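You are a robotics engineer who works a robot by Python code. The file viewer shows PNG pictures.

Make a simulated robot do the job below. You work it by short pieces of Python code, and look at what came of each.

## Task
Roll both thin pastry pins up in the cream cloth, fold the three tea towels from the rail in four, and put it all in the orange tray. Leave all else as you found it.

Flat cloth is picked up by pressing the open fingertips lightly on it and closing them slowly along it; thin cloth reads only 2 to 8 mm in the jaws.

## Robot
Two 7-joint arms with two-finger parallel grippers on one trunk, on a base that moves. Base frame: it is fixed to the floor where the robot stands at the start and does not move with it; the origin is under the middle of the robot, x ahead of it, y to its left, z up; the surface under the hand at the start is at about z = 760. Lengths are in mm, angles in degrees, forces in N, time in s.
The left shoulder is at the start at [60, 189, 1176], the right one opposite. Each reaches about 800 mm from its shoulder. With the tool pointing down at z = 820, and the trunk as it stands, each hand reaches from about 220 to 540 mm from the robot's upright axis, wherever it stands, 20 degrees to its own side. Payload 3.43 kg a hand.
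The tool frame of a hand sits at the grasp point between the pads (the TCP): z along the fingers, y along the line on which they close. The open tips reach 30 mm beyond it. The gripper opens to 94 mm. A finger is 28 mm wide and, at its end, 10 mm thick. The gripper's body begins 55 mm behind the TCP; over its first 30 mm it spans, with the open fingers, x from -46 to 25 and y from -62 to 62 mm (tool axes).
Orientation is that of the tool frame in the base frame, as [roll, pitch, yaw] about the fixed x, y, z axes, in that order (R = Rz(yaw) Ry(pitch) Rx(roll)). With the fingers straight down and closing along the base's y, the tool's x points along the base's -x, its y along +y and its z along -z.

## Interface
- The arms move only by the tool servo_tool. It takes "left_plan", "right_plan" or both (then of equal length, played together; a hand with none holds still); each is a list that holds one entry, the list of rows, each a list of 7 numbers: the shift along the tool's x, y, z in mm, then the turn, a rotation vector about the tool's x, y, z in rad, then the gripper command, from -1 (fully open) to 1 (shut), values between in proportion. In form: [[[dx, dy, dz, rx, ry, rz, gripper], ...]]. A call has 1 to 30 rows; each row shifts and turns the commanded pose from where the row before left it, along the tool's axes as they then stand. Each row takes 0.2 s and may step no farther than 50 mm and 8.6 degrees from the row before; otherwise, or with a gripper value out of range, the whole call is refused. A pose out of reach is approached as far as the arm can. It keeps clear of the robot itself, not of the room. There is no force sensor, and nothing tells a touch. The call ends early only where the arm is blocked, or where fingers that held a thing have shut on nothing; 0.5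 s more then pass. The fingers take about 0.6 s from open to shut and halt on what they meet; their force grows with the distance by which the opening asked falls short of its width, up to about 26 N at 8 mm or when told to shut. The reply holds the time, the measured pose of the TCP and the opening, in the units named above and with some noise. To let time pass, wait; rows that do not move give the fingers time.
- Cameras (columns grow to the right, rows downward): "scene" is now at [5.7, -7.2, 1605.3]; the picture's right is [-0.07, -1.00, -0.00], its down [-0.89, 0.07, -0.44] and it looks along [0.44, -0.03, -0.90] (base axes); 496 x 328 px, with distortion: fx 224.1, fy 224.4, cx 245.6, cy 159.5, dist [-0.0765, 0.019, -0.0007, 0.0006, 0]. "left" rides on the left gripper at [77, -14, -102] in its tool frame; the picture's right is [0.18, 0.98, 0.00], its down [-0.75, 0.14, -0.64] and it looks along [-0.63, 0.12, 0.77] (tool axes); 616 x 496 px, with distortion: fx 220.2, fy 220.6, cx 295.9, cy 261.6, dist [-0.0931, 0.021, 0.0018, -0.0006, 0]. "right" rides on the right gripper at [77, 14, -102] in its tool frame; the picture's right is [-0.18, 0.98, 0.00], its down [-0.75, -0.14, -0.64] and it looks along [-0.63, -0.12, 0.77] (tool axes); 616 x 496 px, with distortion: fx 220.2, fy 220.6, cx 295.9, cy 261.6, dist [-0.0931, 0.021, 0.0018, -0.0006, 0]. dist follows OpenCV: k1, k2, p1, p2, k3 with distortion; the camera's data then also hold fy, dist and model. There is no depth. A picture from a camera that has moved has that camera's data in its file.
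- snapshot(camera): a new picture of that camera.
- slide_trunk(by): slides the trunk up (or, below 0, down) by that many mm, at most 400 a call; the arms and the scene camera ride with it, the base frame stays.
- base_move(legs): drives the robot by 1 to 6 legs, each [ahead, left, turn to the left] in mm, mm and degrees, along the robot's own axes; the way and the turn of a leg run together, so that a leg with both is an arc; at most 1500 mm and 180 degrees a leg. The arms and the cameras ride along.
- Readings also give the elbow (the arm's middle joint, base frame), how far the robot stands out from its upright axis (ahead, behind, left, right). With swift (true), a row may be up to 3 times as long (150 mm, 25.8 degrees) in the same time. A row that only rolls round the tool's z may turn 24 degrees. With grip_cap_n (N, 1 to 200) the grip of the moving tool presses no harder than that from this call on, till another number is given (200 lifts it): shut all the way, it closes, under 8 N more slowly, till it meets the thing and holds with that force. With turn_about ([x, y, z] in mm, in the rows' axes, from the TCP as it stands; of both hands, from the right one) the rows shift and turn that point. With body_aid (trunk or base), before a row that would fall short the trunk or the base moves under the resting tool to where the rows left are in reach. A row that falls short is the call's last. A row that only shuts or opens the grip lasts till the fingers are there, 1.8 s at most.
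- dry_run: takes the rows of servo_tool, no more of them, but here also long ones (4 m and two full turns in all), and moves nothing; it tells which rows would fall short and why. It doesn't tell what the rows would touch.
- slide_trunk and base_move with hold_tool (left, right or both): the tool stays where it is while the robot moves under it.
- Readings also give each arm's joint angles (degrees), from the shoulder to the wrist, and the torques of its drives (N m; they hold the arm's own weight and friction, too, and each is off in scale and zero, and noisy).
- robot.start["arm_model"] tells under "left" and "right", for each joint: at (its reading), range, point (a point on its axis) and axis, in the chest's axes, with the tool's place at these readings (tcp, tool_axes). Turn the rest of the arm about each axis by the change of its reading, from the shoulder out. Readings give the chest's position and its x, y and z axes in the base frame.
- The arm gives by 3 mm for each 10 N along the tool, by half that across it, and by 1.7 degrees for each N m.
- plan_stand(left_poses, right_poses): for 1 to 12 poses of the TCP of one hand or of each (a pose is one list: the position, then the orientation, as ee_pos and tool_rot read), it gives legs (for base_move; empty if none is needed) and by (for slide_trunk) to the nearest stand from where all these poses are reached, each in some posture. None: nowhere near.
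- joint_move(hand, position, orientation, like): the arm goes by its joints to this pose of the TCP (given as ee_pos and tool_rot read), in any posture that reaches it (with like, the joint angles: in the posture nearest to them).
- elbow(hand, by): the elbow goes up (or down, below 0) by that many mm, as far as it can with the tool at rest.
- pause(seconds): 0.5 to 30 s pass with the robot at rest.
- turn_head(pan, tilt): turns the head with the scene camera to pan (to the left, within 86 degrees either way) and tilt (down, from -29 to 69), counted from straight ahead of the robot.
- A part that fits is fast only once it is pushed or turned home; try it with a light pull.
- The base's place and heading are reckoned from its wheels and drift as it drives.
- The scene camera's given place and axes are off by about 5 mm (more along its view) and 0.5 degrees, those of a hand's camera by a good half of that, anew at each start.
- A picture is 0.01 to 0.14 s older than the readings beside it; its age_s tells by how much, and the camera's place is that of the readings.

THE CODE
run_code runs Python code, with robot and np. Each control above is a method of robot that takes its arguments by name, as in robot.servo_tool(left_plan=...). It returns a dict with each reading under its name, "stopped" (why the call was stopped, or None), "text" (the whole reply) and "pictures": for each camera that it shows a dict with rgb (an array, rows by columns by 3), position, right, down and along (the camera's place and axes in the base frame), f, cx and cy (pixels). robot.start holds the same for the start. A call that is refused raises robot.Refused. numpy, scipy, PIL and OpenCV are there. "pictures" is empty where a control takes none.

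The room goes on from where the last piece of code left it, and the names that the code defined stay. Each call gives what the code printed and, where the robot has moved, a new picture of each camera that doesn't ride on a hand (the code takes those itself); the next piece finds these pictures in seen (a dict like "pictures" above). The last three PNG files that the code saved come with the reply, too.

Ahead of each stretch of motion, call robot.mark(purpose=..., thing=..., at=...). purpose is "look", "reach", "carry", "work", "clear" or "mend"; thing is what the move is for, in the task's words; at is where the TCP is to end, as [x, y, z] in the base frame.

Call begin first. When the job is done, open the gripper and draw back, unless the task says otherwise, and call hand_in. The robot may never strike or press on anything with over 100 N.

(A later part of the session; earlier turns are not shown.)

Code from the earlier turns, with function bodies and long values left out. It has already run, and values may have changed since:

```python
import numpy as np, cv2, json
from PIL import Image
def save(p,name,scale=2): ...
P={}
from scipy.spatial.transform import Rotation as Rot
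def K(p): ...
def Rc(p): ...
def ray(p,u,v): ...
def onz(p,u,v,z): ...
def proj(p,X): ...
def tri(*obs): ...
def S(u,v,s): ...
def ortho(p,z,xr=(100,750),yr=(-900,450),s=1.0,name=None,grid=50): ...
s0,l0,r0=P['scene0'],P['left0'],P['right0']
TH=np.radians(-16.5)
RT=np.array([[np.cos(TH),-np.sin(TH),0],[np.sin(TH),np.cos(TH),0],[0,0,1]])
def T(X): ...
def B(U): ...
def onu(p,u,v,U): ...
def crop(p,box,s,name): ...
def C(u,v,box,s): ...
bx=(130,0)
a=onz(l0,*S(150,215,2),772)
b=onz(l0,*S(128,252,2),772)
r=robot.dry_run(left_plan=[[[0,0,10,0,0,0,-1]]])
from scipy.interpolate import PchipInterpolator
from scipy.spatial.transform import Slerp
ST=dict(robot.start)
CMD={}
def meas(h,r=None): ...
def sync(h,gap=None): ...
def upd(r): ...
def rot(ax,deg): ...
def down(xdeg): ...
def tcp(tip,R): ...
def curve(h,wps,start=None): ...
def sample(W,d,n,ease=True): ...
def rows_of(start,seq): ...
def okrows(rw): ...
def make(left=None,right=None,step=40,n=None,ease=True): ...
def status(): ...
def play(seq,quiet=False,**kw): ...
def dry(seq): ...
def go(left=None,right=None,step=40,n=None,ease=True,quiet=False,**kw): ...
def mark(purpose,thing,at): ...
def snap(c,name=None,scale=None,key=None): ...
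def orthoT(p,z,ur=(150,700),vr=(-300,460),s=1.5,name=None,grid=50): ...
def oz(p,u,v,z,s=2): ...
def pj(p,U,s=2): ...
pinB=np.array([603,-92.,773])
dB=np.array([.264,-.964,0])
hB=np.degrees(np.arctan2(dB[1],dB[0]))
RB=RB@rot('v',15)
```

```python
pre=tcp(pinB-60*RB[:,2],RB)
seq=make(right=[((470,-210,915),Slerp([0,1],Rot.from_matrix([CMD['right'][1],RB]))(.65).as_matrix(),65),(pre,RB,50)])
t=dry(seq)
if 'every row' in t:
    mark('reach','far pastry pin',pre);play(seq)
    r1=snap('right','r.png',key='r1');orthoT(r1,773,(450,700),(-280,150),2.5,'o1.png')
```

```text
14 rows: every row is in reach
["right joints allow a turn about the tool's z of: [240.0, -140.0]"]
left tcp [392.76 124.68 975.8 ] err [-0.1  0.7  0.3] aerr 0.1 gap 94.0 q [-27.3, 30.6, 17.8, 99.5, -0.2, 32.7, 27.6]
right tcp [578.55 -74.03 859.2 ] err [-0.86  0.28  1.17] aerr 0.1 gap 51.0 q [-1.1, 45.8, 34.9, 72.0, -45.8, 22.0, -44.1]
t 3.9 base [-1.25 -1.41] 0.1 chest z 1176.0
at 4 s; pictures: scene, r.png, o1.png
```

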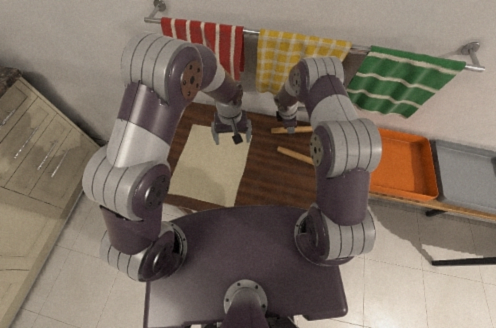

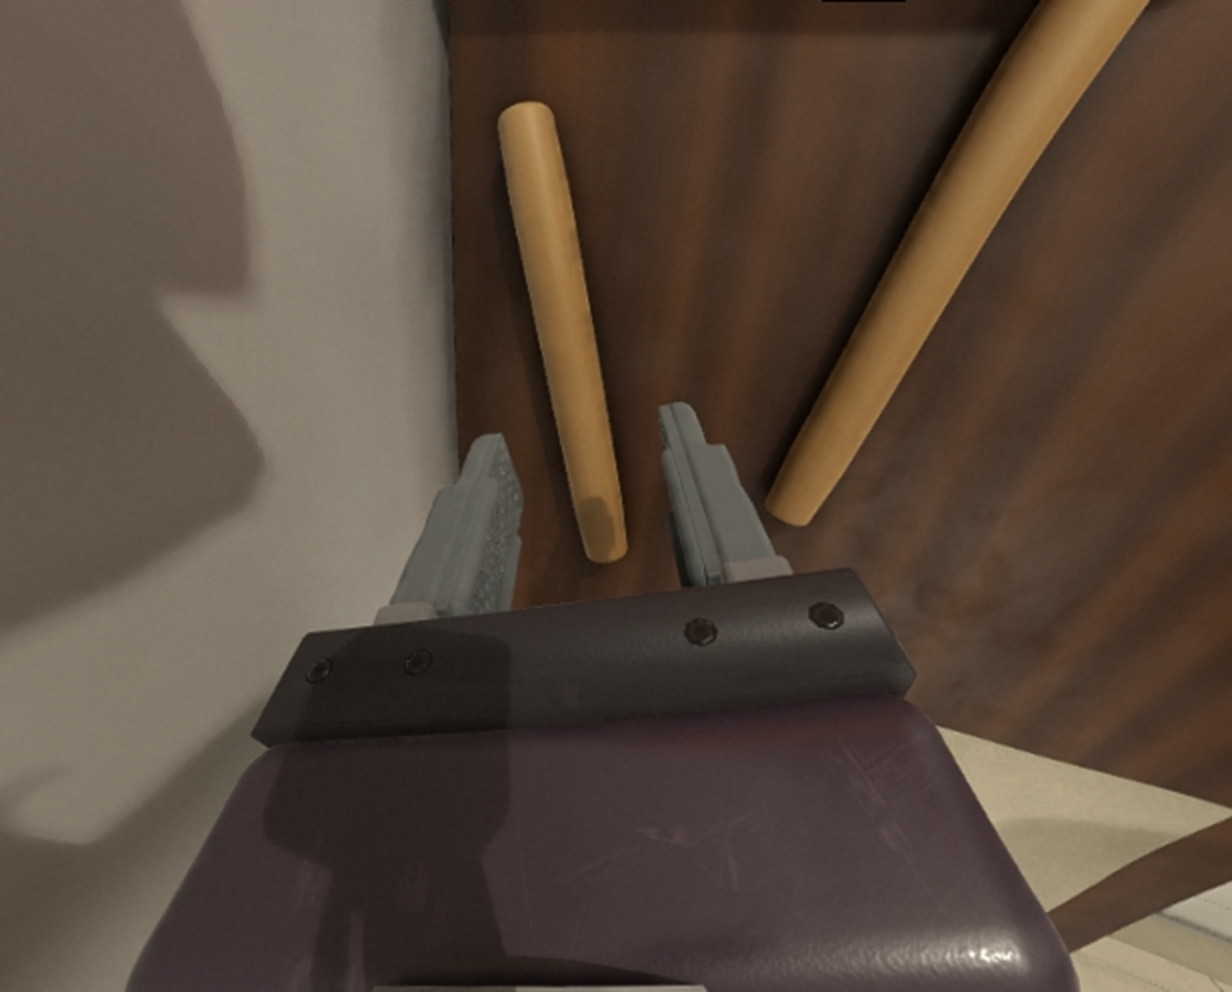

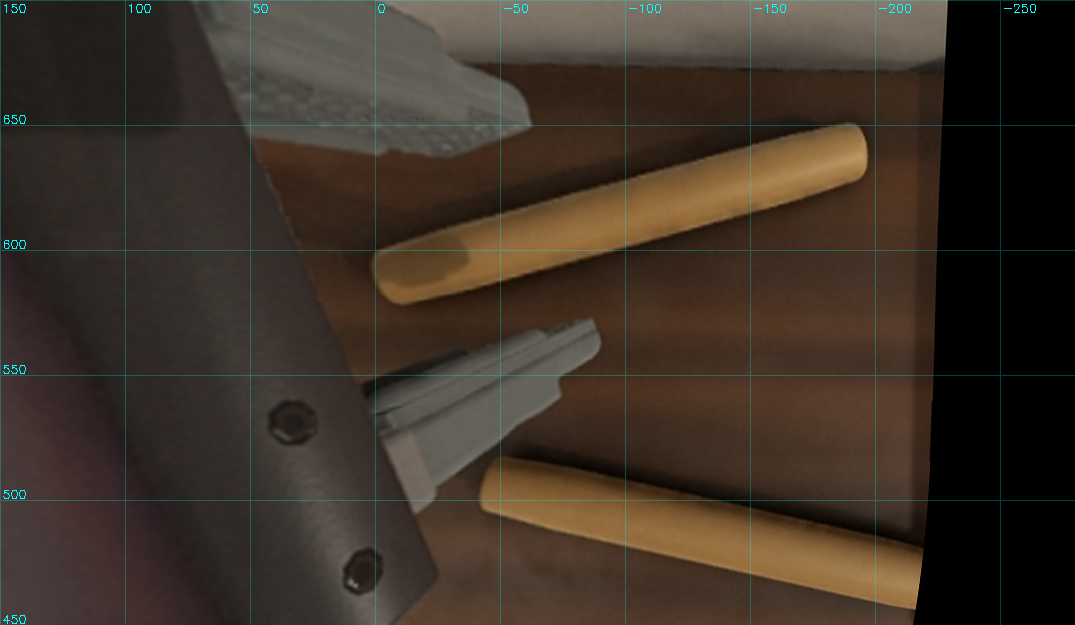

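```python
def triT(*o):
    X,e=tri(*[(p,*S(u,v,s)) for p,u,v,s in o]);return T(X),e
print('A left',triT((r1,788,512,2),(r0,968,522,2)),triT((r1,788,512,2),(l0,317,344,2)))
print('B left',triT((r1,606,552,2),(r0,950,589,2)))
print('B right',triT((r1,525,112,2),(l0,114,421,2)))
s1=seen['scene'];P['s1']=s1
def fingers(p,h,name,s=4,box=(180,170,440,330),pose=None,gap=None):
    pp,R=pose or meas(h);g=ST[h+'_finger_gap'] if gap is None else gap
    im=Image.fromarray(np.asarray(p['rgb']).astype(np.uint8)).crop(box);im=np.array(im.resize((im.width*s,im.height*s),Image.BICUBIC))
    for sg in(-1,1):
        for x in(-14,14):
            for y in(0,10):
                for z in (30,0):
                    q=pj(p,pp+R@np.array([x,sg*(g/2+y),z]),s)[0]-np.array(box[:2])*s
                    cv2.circle(im,(int(q[0]),int(q[1])),3,(255,0,0) if z else (0,255,0),-1)
    Image.fromarray(im).save(name)
fingers(r1,'right','c1.png',5)
crop(s1,(300,110,496,240),6,'c2.png')
```

```text
A left (array([503.72, -43.22, 759.4 ]), [1.6, 1.6]) (array([500.28, -43.92, 758.9 ]), [3.1, 3.1])
B left (array([593.18,   0.18, 759.5 ]), [2.7, 2.7])
B right (array([ 642.73, -200.2 ,  758.9 ]), [3.4, 3.4])
at 4 s; pictures: c1.png, c2.png
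```

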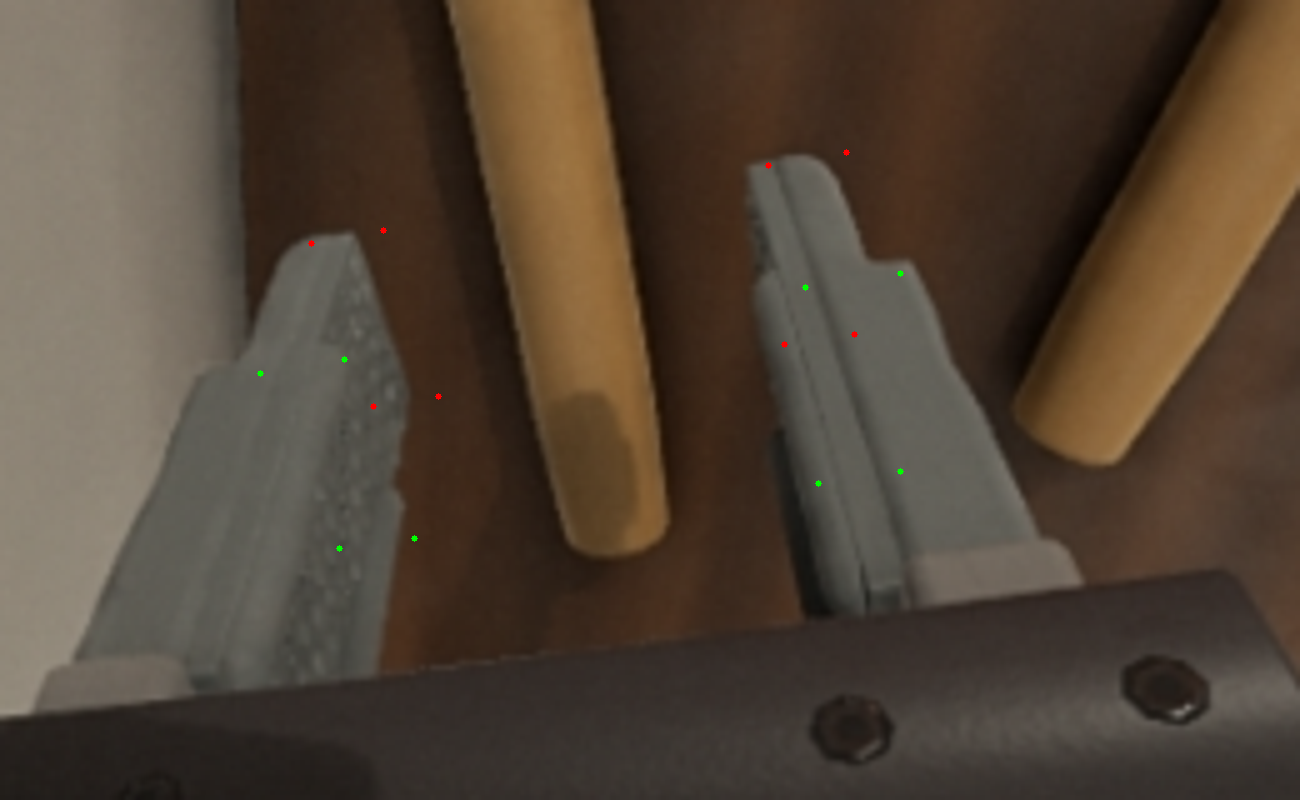

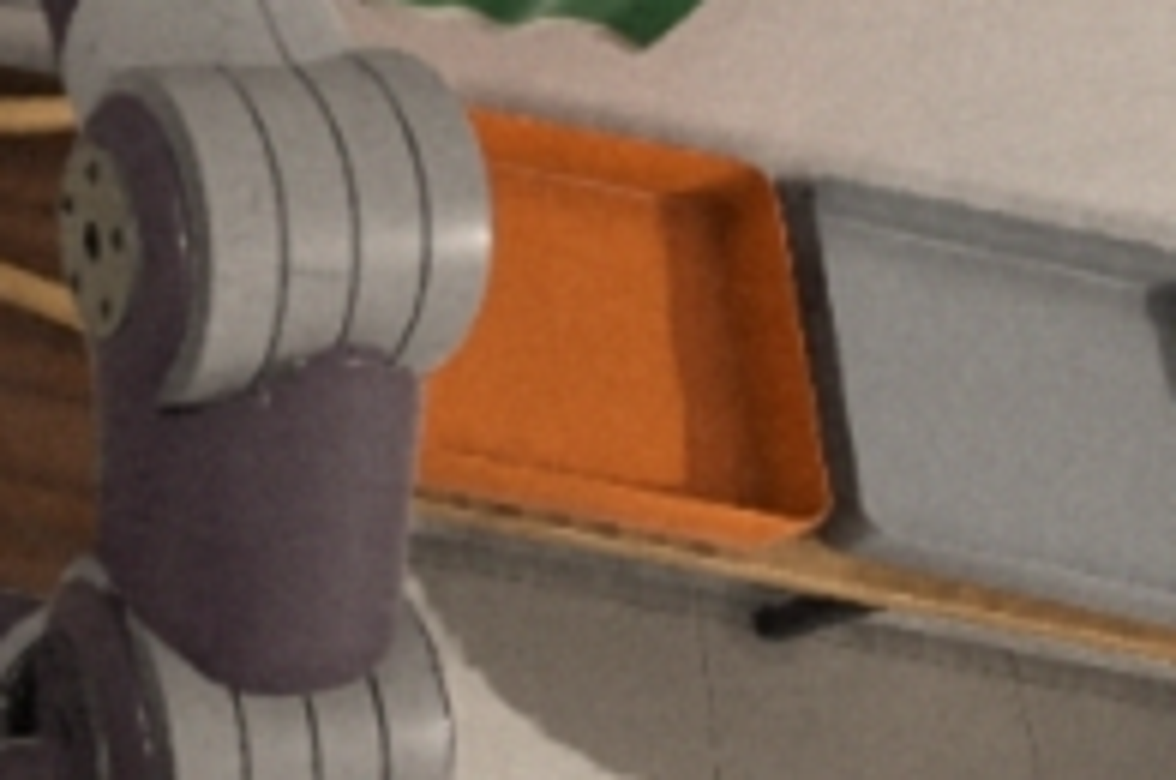

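```python
def tiles(items,name,half=12,s=12,cols=5):
    ims=[]
    for p,u,v,lab in items:
        u=int(round(u));v=int(round(v))
        im=Image.fromarray(np.asarray(p['rgb']).astype(np.uint8)).crop((u-half,v-half,u+half+1,v+half+1));a=np.array(im.resize((im.width*s,im.height*s),Image.BICUBIC)).astype(float)
        lo,hi=np.percentile(a,.5),np.percentile(a,99.5);a=np.ascontiguousarray(np.clip((a-lo)/(hi-lo+1)*255,0,255).astype(np.uint8))
        for i in range(-half,half+1):
            for j in range(-half,half+1):
                if i%4==0 and j%4==0: cv2.circle(a,((i+half)*s+s//2,(j+half)*s+s//2),3 if i==j==0 else 1,(255,0,0) if i==j==0 else (0,255,255),-1)
        cv2.putText(a,f'{lab} {u},{v}',(3,14),0,.5,(255,0,255),1);ims.append(a)
    while len(ims)%cols: ims.append(np.zeros_like(ims[0]))
    Image.fromarray(np.vstack([np.hstack(ims[i:i+cols]) for i in range(0,len(ims),cols)])).save(name)
tiles([(l0,223,191,'l tipA+'),(l0,224,230,'l tipA-'),(l0,372,218,'l tipB+'),(l0,358,249,'l tipB-'),(l0,232,229,'l clothFR'),
(r0,220,222,'r tipA+'),(r0,234,254,'r tipA-'),(r0,362,198,'r tipB+'),(r0,363,236,'r tipB-'),(r0,513,281,'r clothFR'),
(l0,530,122,'l clothNL'),(s1,192,124,'s clothFL'),(s1,252,135,'s clothFR'),(s1,234,206,'s clothNR'),(l0,366,284,'l clothFL')],'c1.png')
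```

```text
at 4 s; pictures: c1.png
```

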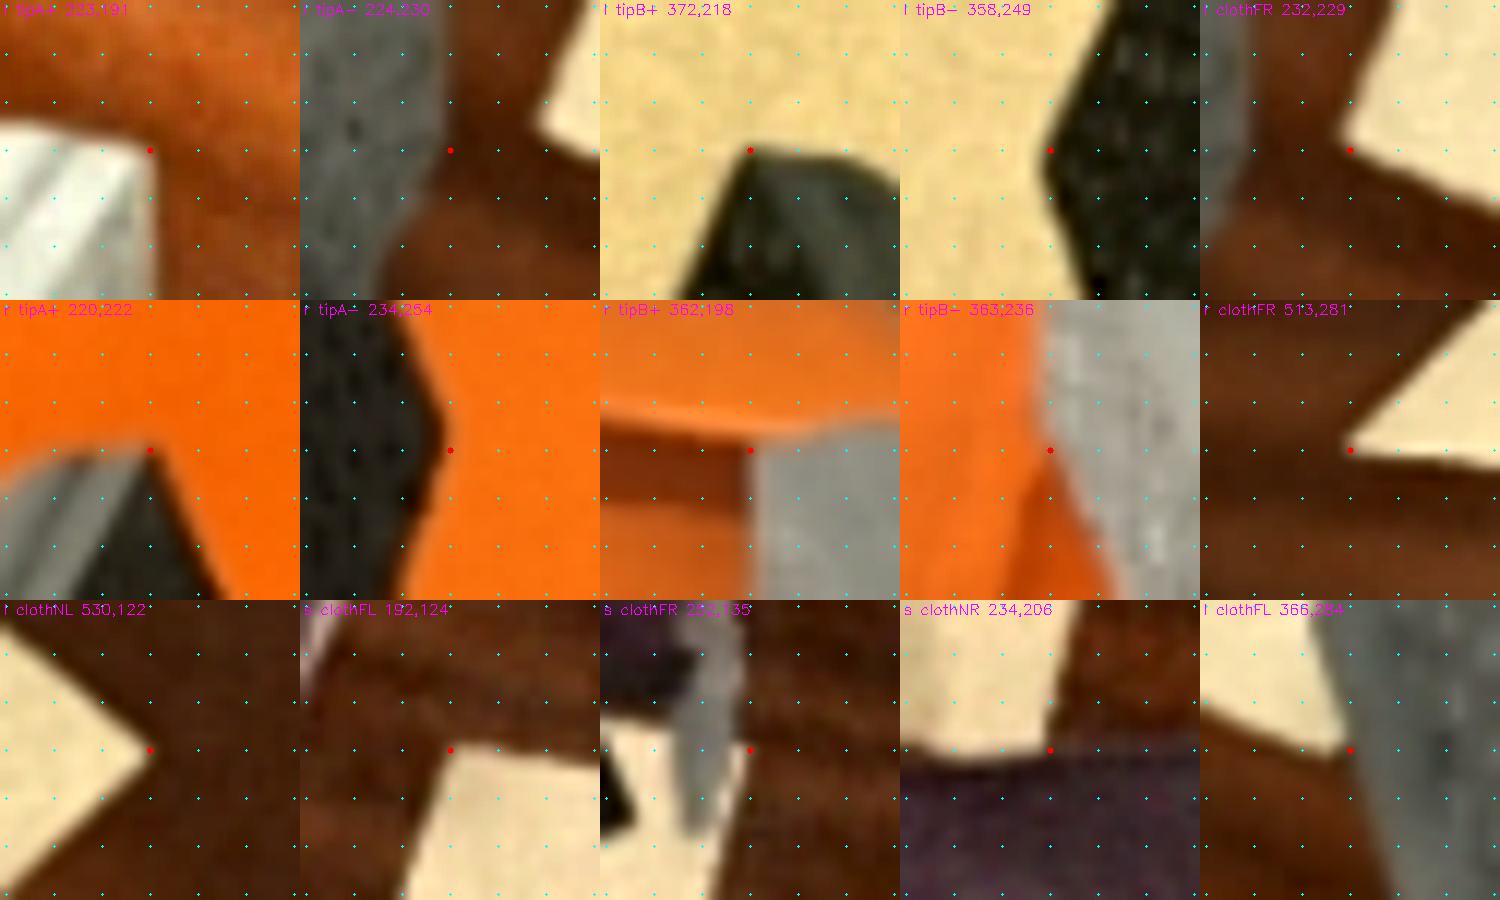

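```python
POSE={}
def keep(key,h): POSE[key]=(h,)+meas(h)
keep('r1','right')
POSE['left0']=('left',)+meas('left',robot.start);POSE['right0']=('right',)+meas('right',robot.start)
pinB=np.array([609,-88.,765])
pre=tcp(pinB-30*RB[:,2],RB)
mark('reach','far pastry pin',tcp(pinB,RB));go(right=[(pre,RB,50)],n=2)
r2=snap('right','r.png',key='r2');keep('r2','right')
sc=snap('scene',key='s2');crop(sc,(240,20,400,180),6,'c2.png')
```

```text
["right joints allow a turn about the tool's z of: [240.0, -140.0]"]
left tcp [392.79 124.59 975.8 ] err [-0.07  0.6   0.3 ] aerr 0.1 gap 94.0 q [-27.3, 30.5, 17.8, 99.5, -0.2, 32.7, 27.6]
right tcp [592.44 -75.86 822.3 ] err [-0.83  0.34  0.61] aerr 0.0 gap 51.0 q [-0.3, 54.3, 33.0, 65.4, -45.8, 21.8, -44.8]
t 4.8 base [-1.25 -1.41] 0.1 chest z 1176.0
at 5 s; pictures: scene, r.png, c2.png
```

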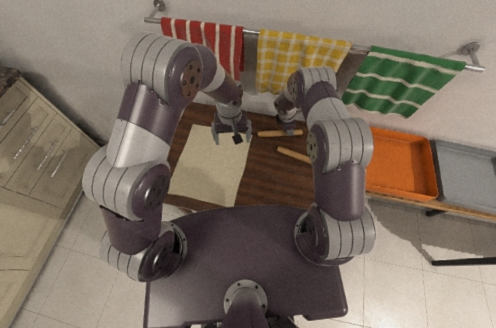

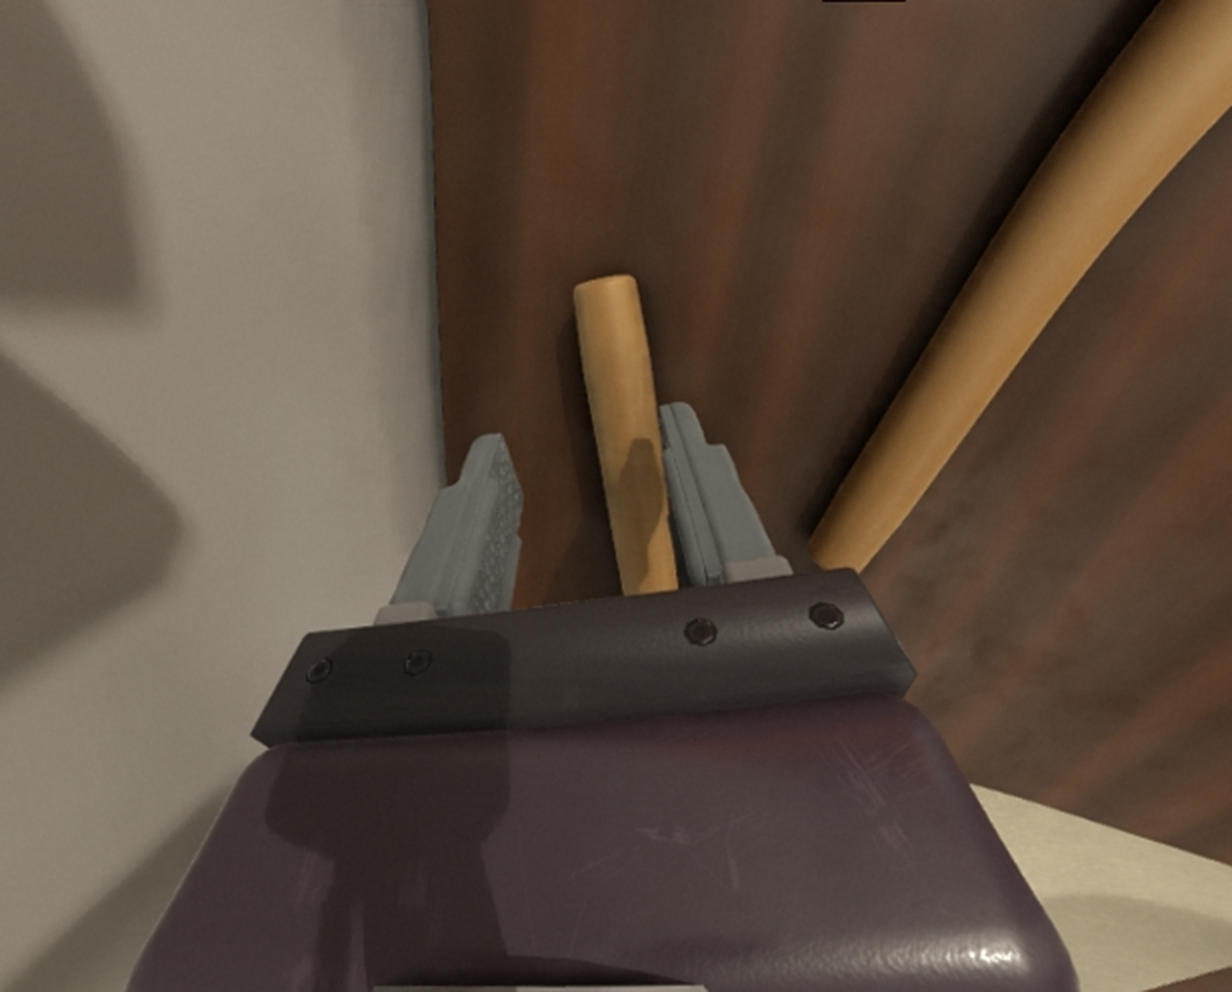

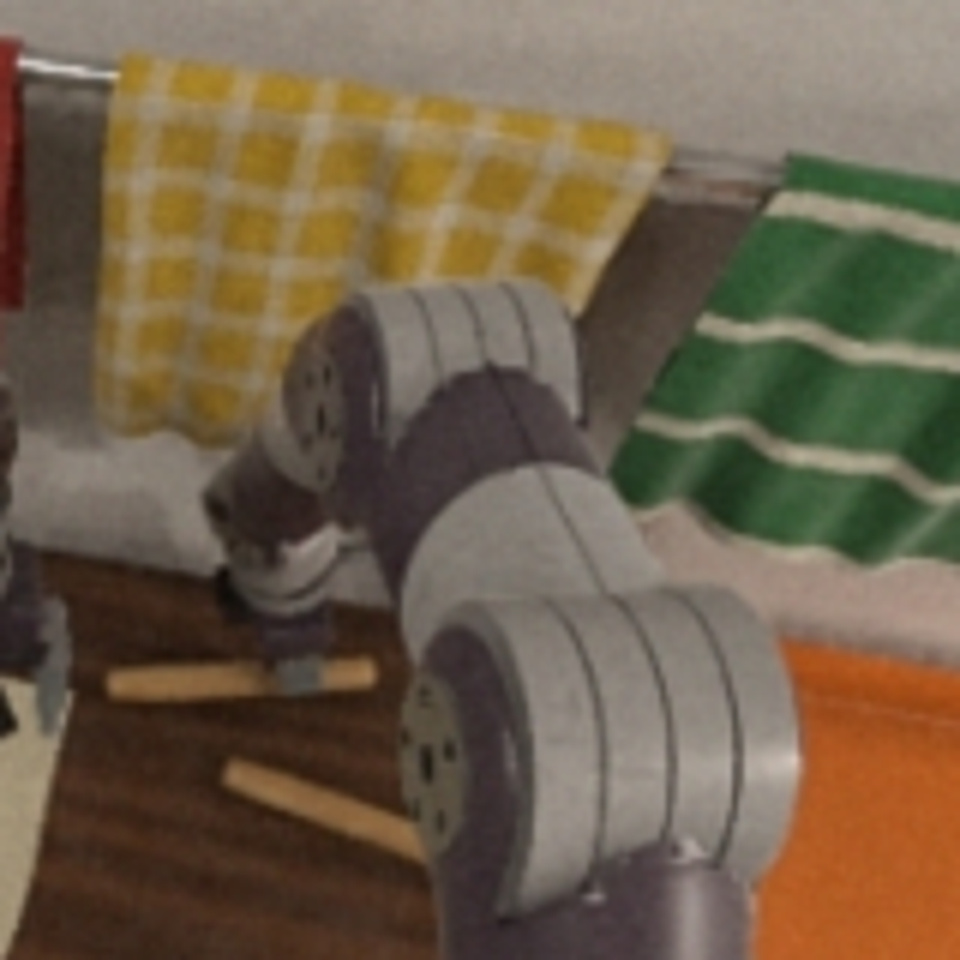

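```python
from scipy.optimize import least_squares
# fingertip based check of the camera mounts
TIPS={'left':(l0,POSE['left0'],[(223.3,190.6),(223.6,229.5),(371.6,217.6),(357.0,250)]),'right':(r0,POSE['right0'],[(220.4,221.3),(234.2,253),(362.2,197.2),(361.8,234)])}
def corr(p,c):
    q=dict(p);R=Rc(p);q['position']=np.array(p['position'])+R@c[:3];R2=R@Rot.from_rotvec(np.radians(c[3:])).as_matrix()
    q['right'],q['down'],q['along']=R2.T;return q
def tipres(h,c,w):
    p,(hh,pp,R),obs=TIPS[h]
    X=[pp+R@np.array([x,y,30]) for y in(-47,47) for x in(w,-w)]
    return (proj(corr(p,c),B(np.array(X)))-np.array(obs)).ravel()
for h in TIPS:
    print(h,tipres(h,np.zeros(6),14))
    f=lambda x: np.r_[tipres(h,x[:6],x[6])/.5,x[:3]/3,x[3:6]/.3,(x[6]-14)/1]
    s=least_squares(f,np.r_[np.zeros(6),14]);print(s.x,tipres(h,s.x[:6],s.x[6]))
r3=snap('right',key='r3');print('diff',np.abs(r3['rgb'].astype(int)-r2['rgb']).mean())
orthoT(r3,765,(450,700),(-280,150),2.5,'o1.png');orthoT(P['s2'],765,(450,700),(-280,150),2.5,'o2.png')
l1=snap('left','l.png',key='l1');keep('l1','left')
```

```text
left [ 4.36  3.97  4.15  1.89 -4.15  1.23 -3.46  0.86]
[-0.09 -0.25  8.66 -0.03  0.05 -0.12 13.63] [ 0.04  0.34  0.19 -0.21 -0.03 -0.39 -0.21  0.25]
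right [ 3.86 -2.2   4.21 -1.53  3.76 -2.57  3.9  -2.14]
[ 2.41 -1.41  0.36  0.03  0.14 -0.15 13.79] [-0.18 -0.01  0.27  0.09 -0.2   0.06  0.21 -0.16]
diff 1.099749293045664
at 5 s; pictures: o1.png, o2.png, l.png
```

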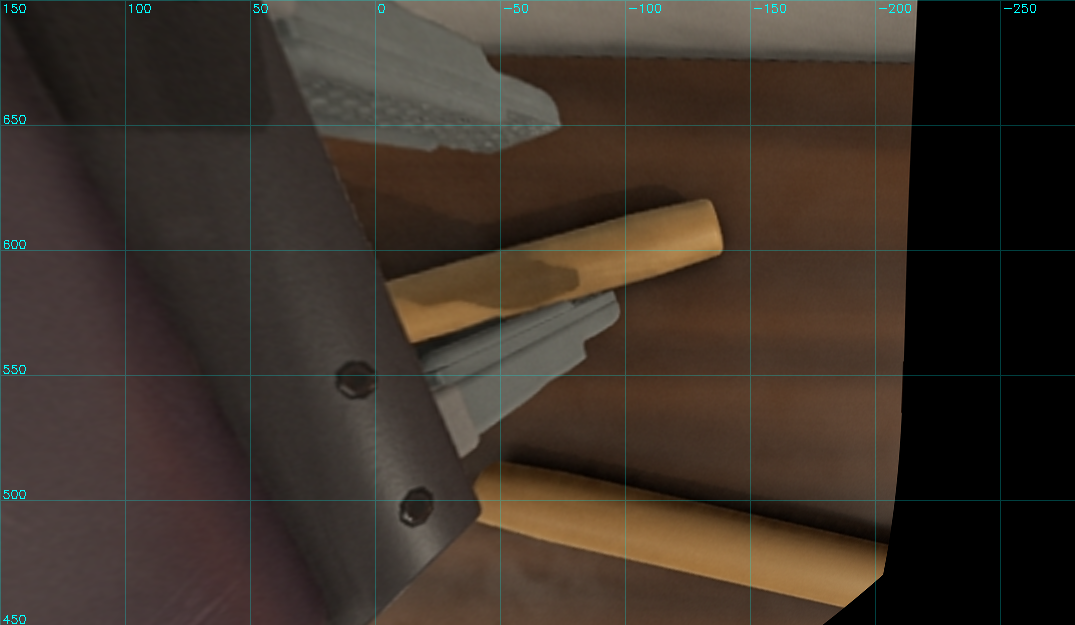

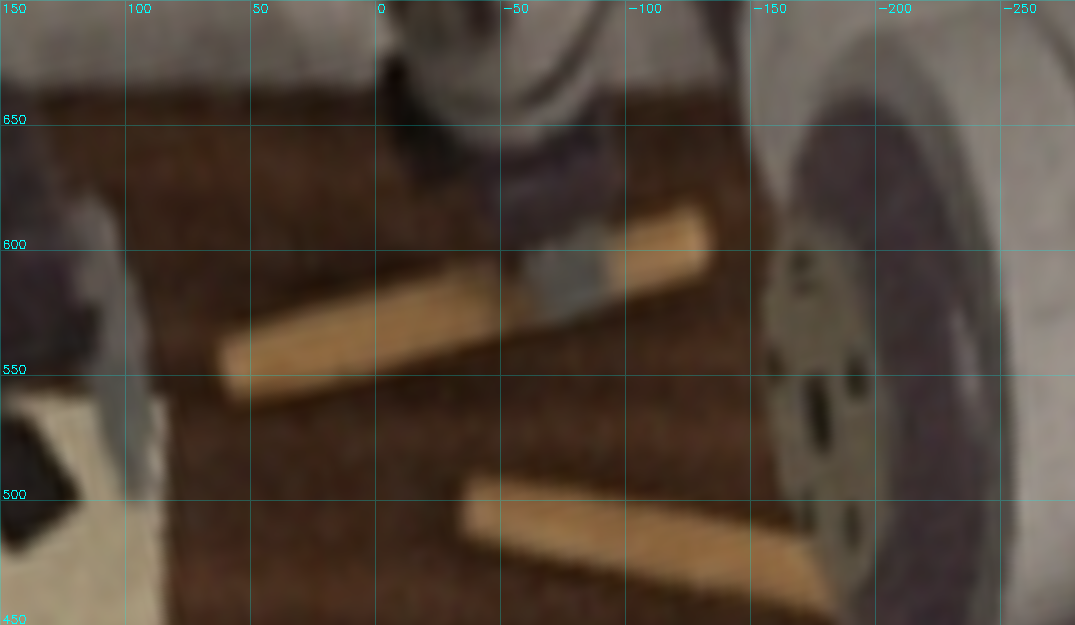

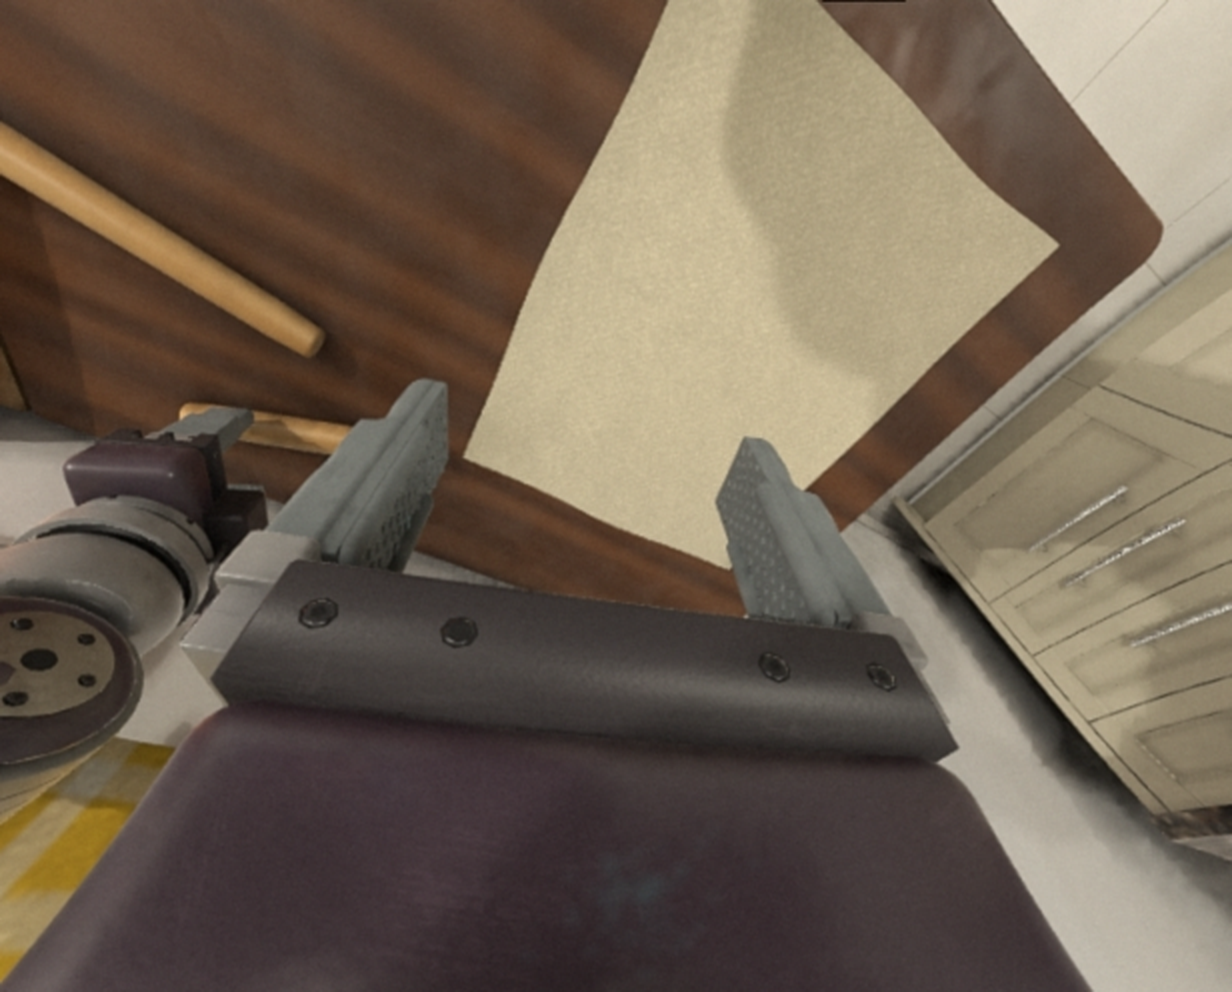

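```python
MC={'left':np.array([-0.09,-0.25,8.8,-0.03,0.05,-0.12]),'right':np.array([2.41,-1.41,0.36,0.03,0.14,-0.15]),'scene':np.zeros(6)}
RAW=dict(P)
CAM={'scene0':'scene','s1':'scene','s2':'scene','left0':'left','l1':'left','right0':'right','r1':'right','r2':'right'}
def px(u,v,s=2): return S(u,v,s)
# point features: name -> (height over table or None, [(view,u,v)])
F={'cFR':(1,[('left0',230.9,228.2),('right0',512.0,280.9),('s1',252,134.6)]),
   'cFL':(1,[('left0',366,285),('s1',192,123.7)]),
   'cNL':(1,[('left0',530.4,122.2),('s1',*px(500,581,3))]),
   'Al':(13,[('left0',*px(317,344)),('right0',*px(969,522)),('r1',*px(789,512)),('s1',*px(834,446,3))]),
   'Bl':(13,[('right0',*px(950,589)),('r1',*px(606,551)),('scene0',*px(812,392,3))]),
   'Br':(13,[('left0',*px(114,421)),('r1',*px(525,113)),('scene0',*px(943,385,3))]),
   'Br2':(13,[('l1',*px(187,416)),('r2',*px(605,287))])}
# line features on the table top (far edge)
Ln=[('left0',*px(100,437)),('left0',*px(280,500)),('left0',*px(500,583)),('right0',*px(1170,645)),('right0',*px(950,637)),('r1',*px(450,50)),('r1',*px(456,440)),('r2',*px(429,20)),('r2',*px(444,460))]
views=sorted({o[0] for f in F.values() for o in f[1]}|{o[0] for o in Ln}-set())
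names=list(F)
def unpack(x):
    i=0;zt=x[0];le=x[1:3];sc=x[3:9];i=9;vv={}
    for v in views: vv[v]=x[i:i+6];i+=6
    return zt,le,sc,vv,x[i:].reshape(-1,2)
def cam(v,sc,vv):
    if CAM[v]=='scene': return corr(RAW[v],sc)
    return corr(corr(RAW[v],MC[CAM[v]]),vv[{'l1':'left0','r2':'r1'}.get(v,v)]+(vv[v]*.15 if v in('l1','r2') else 0))
def res(x):
    zt,le,sc,vv,XY=unpack(x);r=[]
    for n,xy in zip(names,XY):
        for v,u,w in F[n][1]: r+=list((proj(cam(v,sc,vv),B([*xy,zt+F[n][0]]))[0]-[u,w])/(.7 if F[n][0]==1 else 1.3))
    for v,u,w in Ln:
        q=T(onz(cam(v,sc,vv),u,w,zt));r.append((q[0]-le[0]-le[1]*q[1]/1000)/2.5)
    r+=list(sc[:3]/[4,4,8])+list(sc[3:]/.5)
    for v in views: r+=list(vv[v][:3]/2)+list(vv[v][3:]/.3)
    return np.array(r)
x0=np.r_[755,675,0,np.zeros(6+6*len(views)),np.array([[545,82],[545,370],[203,375],[500,-43],[590,0],[640,-200],[610,-140]]).ravel()]
s=least_squares(res,x0);zt,le,sc,vv,XY=unpack(s.x);cov=np.linalg.inv(s.jac.T@s.jac)
print('table',zt,'+-',cov[0,0]**.5,le,'scene',sc,'cost',s.cost);print(dict(zip(names,XY)));print(vv['r1'],vv['left0'],vv['right0'])
```

```text
table 750.1049566484622 +- 2.6873761056359076 [682.72   4.73] scene [  0.05  -0.69 -11.76   0.     0.13   0.52] cost 14.842071202908919
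{'cFR': array([552.75,  78.7 ]), 'cFL': array([554.41, 369.3 ]), 'cNL': array([208.55, 373.04]), 'Al': array([500.13, -43.29]), 'Bl': array([587.52,  -0.81]), 'Br': array([ 640.68, -195.23]), 'Br2': array([ 606.47, -134.34])}
[ 0.07  1.34  0.43 -0.1   0.1  -0.02] [-1.93 -0.48  0.77 -0.1  -0.34 -0.55] [ 0.39 -0.44 -0.32  0.05  0.28  0.33]
at 5 s; pictures: none, as the robot has not moved
```

```python
MC['scene']=sc.copy()
for k in list(P):
    c=CAM.get(k,'right');P[k]=corr(RAW[k],MC[c])
s0,l0,r0,s1=P['scene0'],P['left0'],P['right0'],P['s1']
def snap(c,name=None,scale=None,key=None):
    r=robot.snapshot(camera=c);p=corr(r['pictures'][c],MC[c])
    if key: P[key]=p
    if name: save(p,name,scale or (3 if c=='scene' else 2))
    return p
ZT=750.
RB2=rot(dB,6)@down(hB)@rot('v',12)
g=np.array([580,-38,758.])
mark('reach','far pastry pin',tcp(g,RB2))
go(right=[(tcp(g-30*RB2[:,2],RB2),RB2,48),(tcp(g,RB2),RB2,46)],step=22)
r4=snap('right','r.png',key='r4');print(ST['right_joint torques'])
```

```text
["right joints allow a turn about the tool's z of: [240.0, -120.0]"]
left tcp [391.33 125.3  976.2 ] err [-1.54  1.32  0.7 ] aerr 0.1 gap 94.0 q [-27.3, 30.6, 17.8, 99.4, -0.2, 32.7, 27.6]
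right tcp [573.91 -31.6  791.8 ] err [-1.48  1.19  4.62] aerr 0.5 gap 45.2 q [-4.8, 64.7, 24.3, 62.2, -28.5, 27.3, -57.8]
t 6.1 base [-1.25 -1.41] 0.1 chest z 1176.3
[0.28, -14.15, -6.44, -2.28, -0.19, -0.38, 0.18]
at 6 s; pictures: scene, r.png
```

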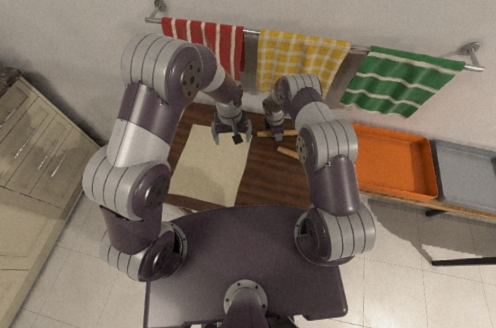

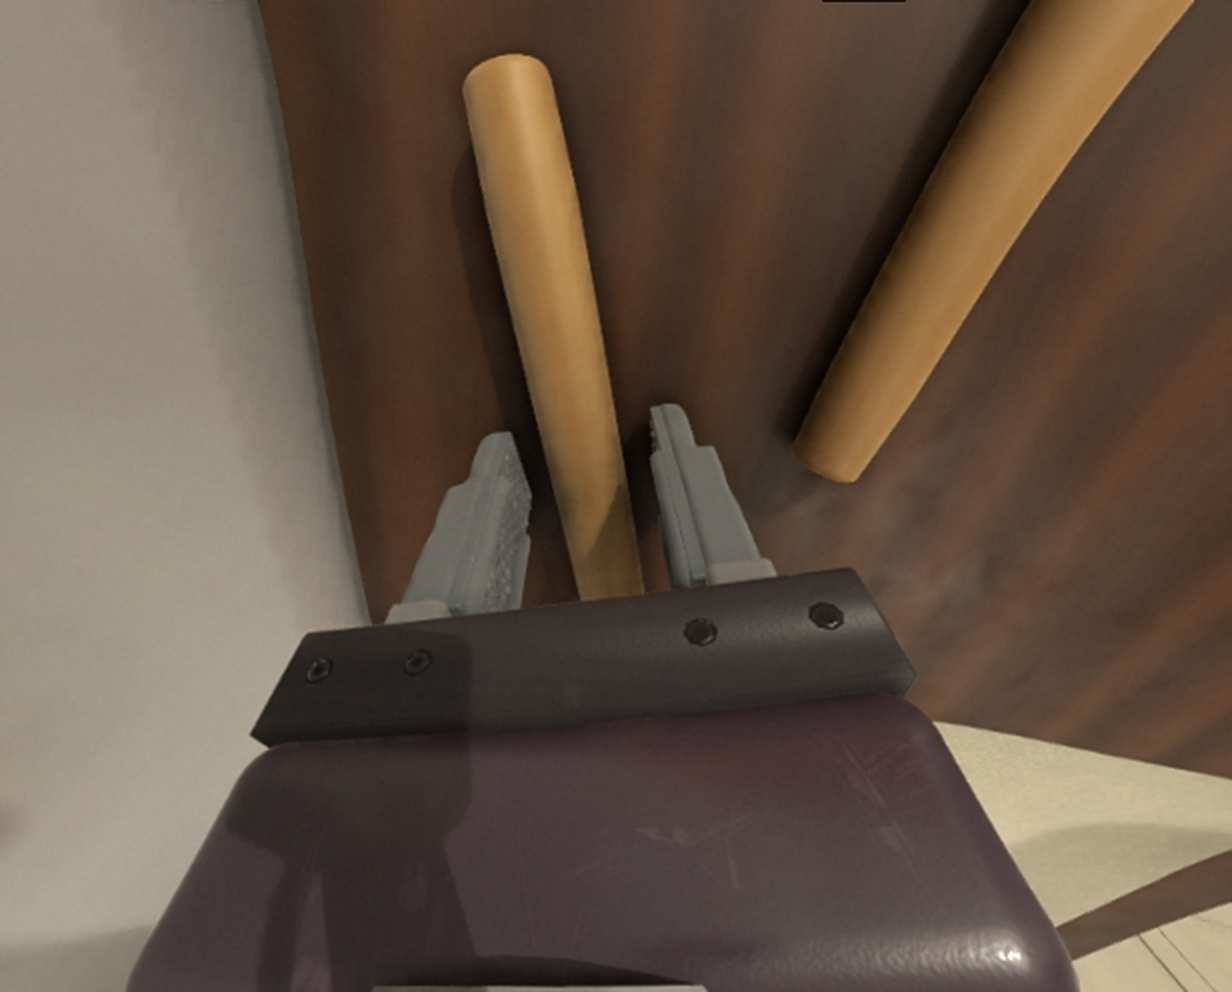

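```python
p=CMD['right'][0]+[0,0,4.5]
go(right=[(p,None,24)],n=1,quiet=True);go(right=[(p,None,0)],n=1)
ZT=756.
RR=down(-90);RL=down(90)
if 18<ST['right_finger_gap']<32:
    mark('carry','far pastry pin',[500,-38,850])
    go(right=[(p+[-8,0,30],None,0),((490,-38,850),RR@rot('v',12),0)],step=35)
    snap('right','r.png',key='r5')
```

```text
["right joints allow a turn about the tool's z of: [240.0, -110.0]"]
["right joints allow a turn about the tool's z of: [240.0, -110.0]"]
left tcp [392.83 124.81 976.  ] err [-0.04  0.82  0.5 ] aerr 0.1 gap 94.0 q [-27.3, 30.6, 17.8, 99.5, -0.2, 32.7, 27.6]
right tcp [574.86 -32.36 792.5 ] err [-0.53  0.43  0.82] aerr 0.2 gap 22.8 q [-4.8, 63.9, 24.8, 62.8, -29.3, 26.6, -57.5]
t 7.4 base [-1.25 -1.41] 0.1 chest z 1175.9
["right joints allow a turn about the tool's z of: [220.0, -130.0]"]
left tcp [392.8  124.91 976.  ] err [-0.06  0.92  0.5 ] aerr 0.1 gap 94.0 q [-27.3, 30.6, 17.8, 99.4, -0.2, 32.8, 27.6]
right tcp [488.55 -37.8  851.6 ] err [-1.45  0.2   1.6 ] aerr 0.3 gap 22.8 q [-7.8, 45.5, 31.3, 80.8, -23.2, 29.2, -44.6]
t 8.8 base [-1.25 -1.41] 0.1 chest z 1175.9
at 9 s; pictures: scene, r.png
```

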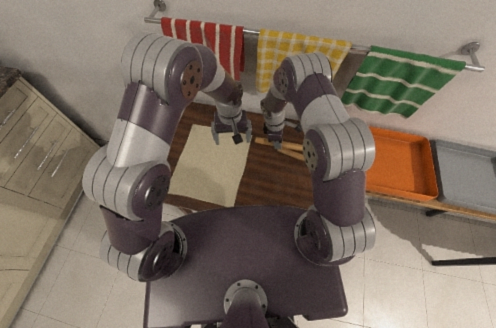

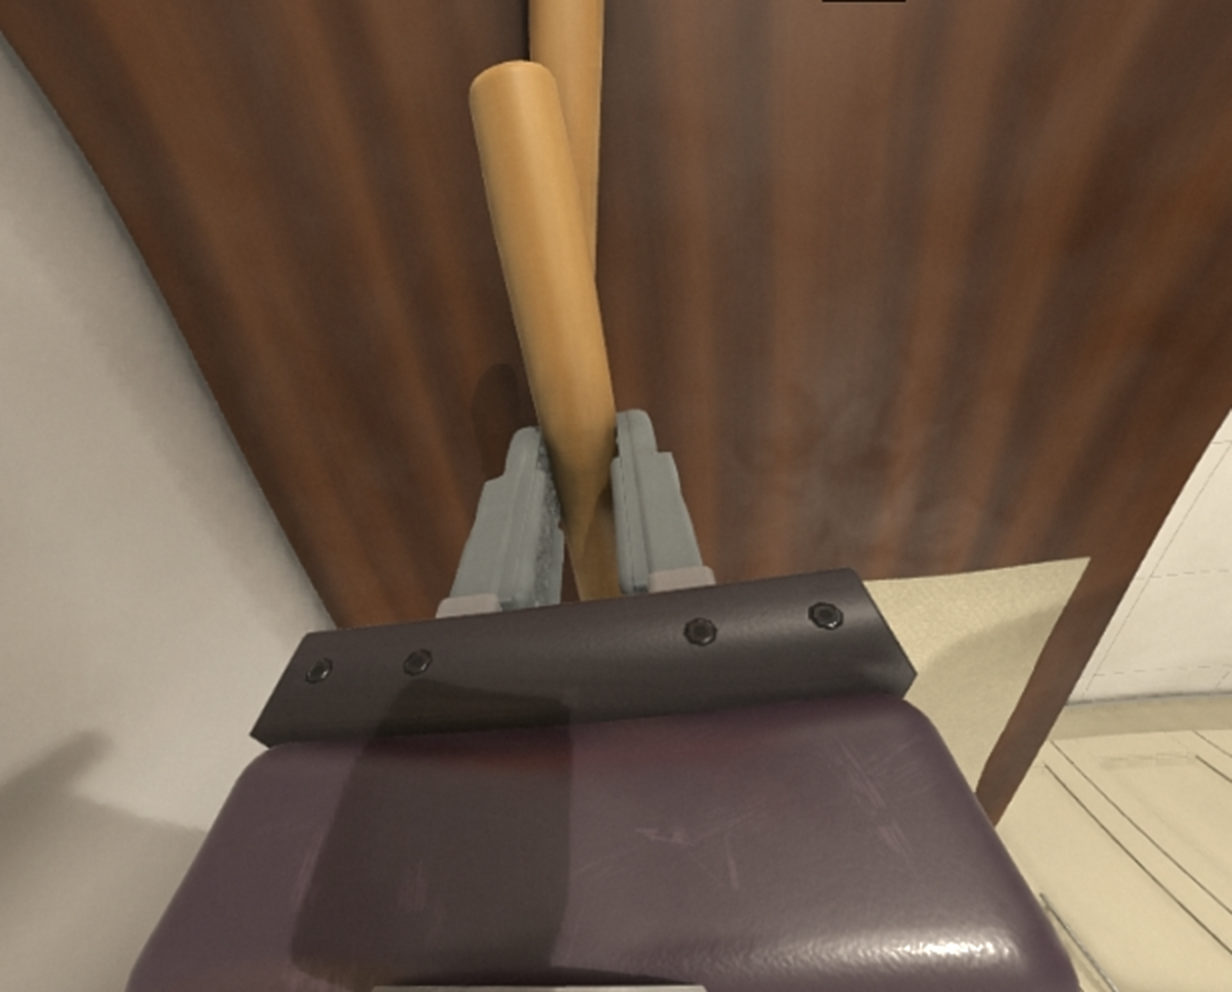

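```python
def basepose():
    x,y,hd=ST['robot x, y, heading'];return T([x,y,0])[:2],hd-np.degrees(TH)
def basemove(u,v,hd=0,**kw):
    b,h=basepose();d=np.array([u,v])-b;dt=hd-h
    a=np.radians(h+dt/2);k=np.sinc(np.radians(dt)/2/np.pi)
    leg=[float((np.cos(a)*d[0]+np.sin(a)*d[1])/k),float((-np.sin(a)*d[0]+np.cos(a)*d[1])/k),float(dt)]
    r=robot.base_move(legs=[leg],**kw);upd(r);sync('left');sync('right');print('leg',np.round(leg,1),r['stopped']);status();return r
def trunk(by,**kw):
    r=robot.slide_trunk(by=by,**kw);upd(r);sync('left');sync('right');print(r['stopped']);status();return r
mark('carry','far pastry pin',[377,40,850])
r=basemove(-80,220)
s3=snap('scene','s.png',key='s3');orthoT(s3,ZT,name='o1.png')
```

```text
leg [-46.1 231.3 -16.6] None
left tcp [333.24 231.27 975.5 ] err [0. 0. 0.] aerr 0.0 gap 94.0 q [-27.3, 30.6, 17.8, 99.4, -0.2, 32.8, 27.5]
right tcp [377.67  47.83 851.  ] err [0. 0. 0.] aerr 0.0 gap 22.8 q [-7.7, 45.6, 31.2, 80.7, -23.2, 29.2, -44.7]
t 10.7 base [-77.08 225.7 ] -17.1 chest z 1175.9
at 11 s; pictures: scene, s.png, o1.png
```

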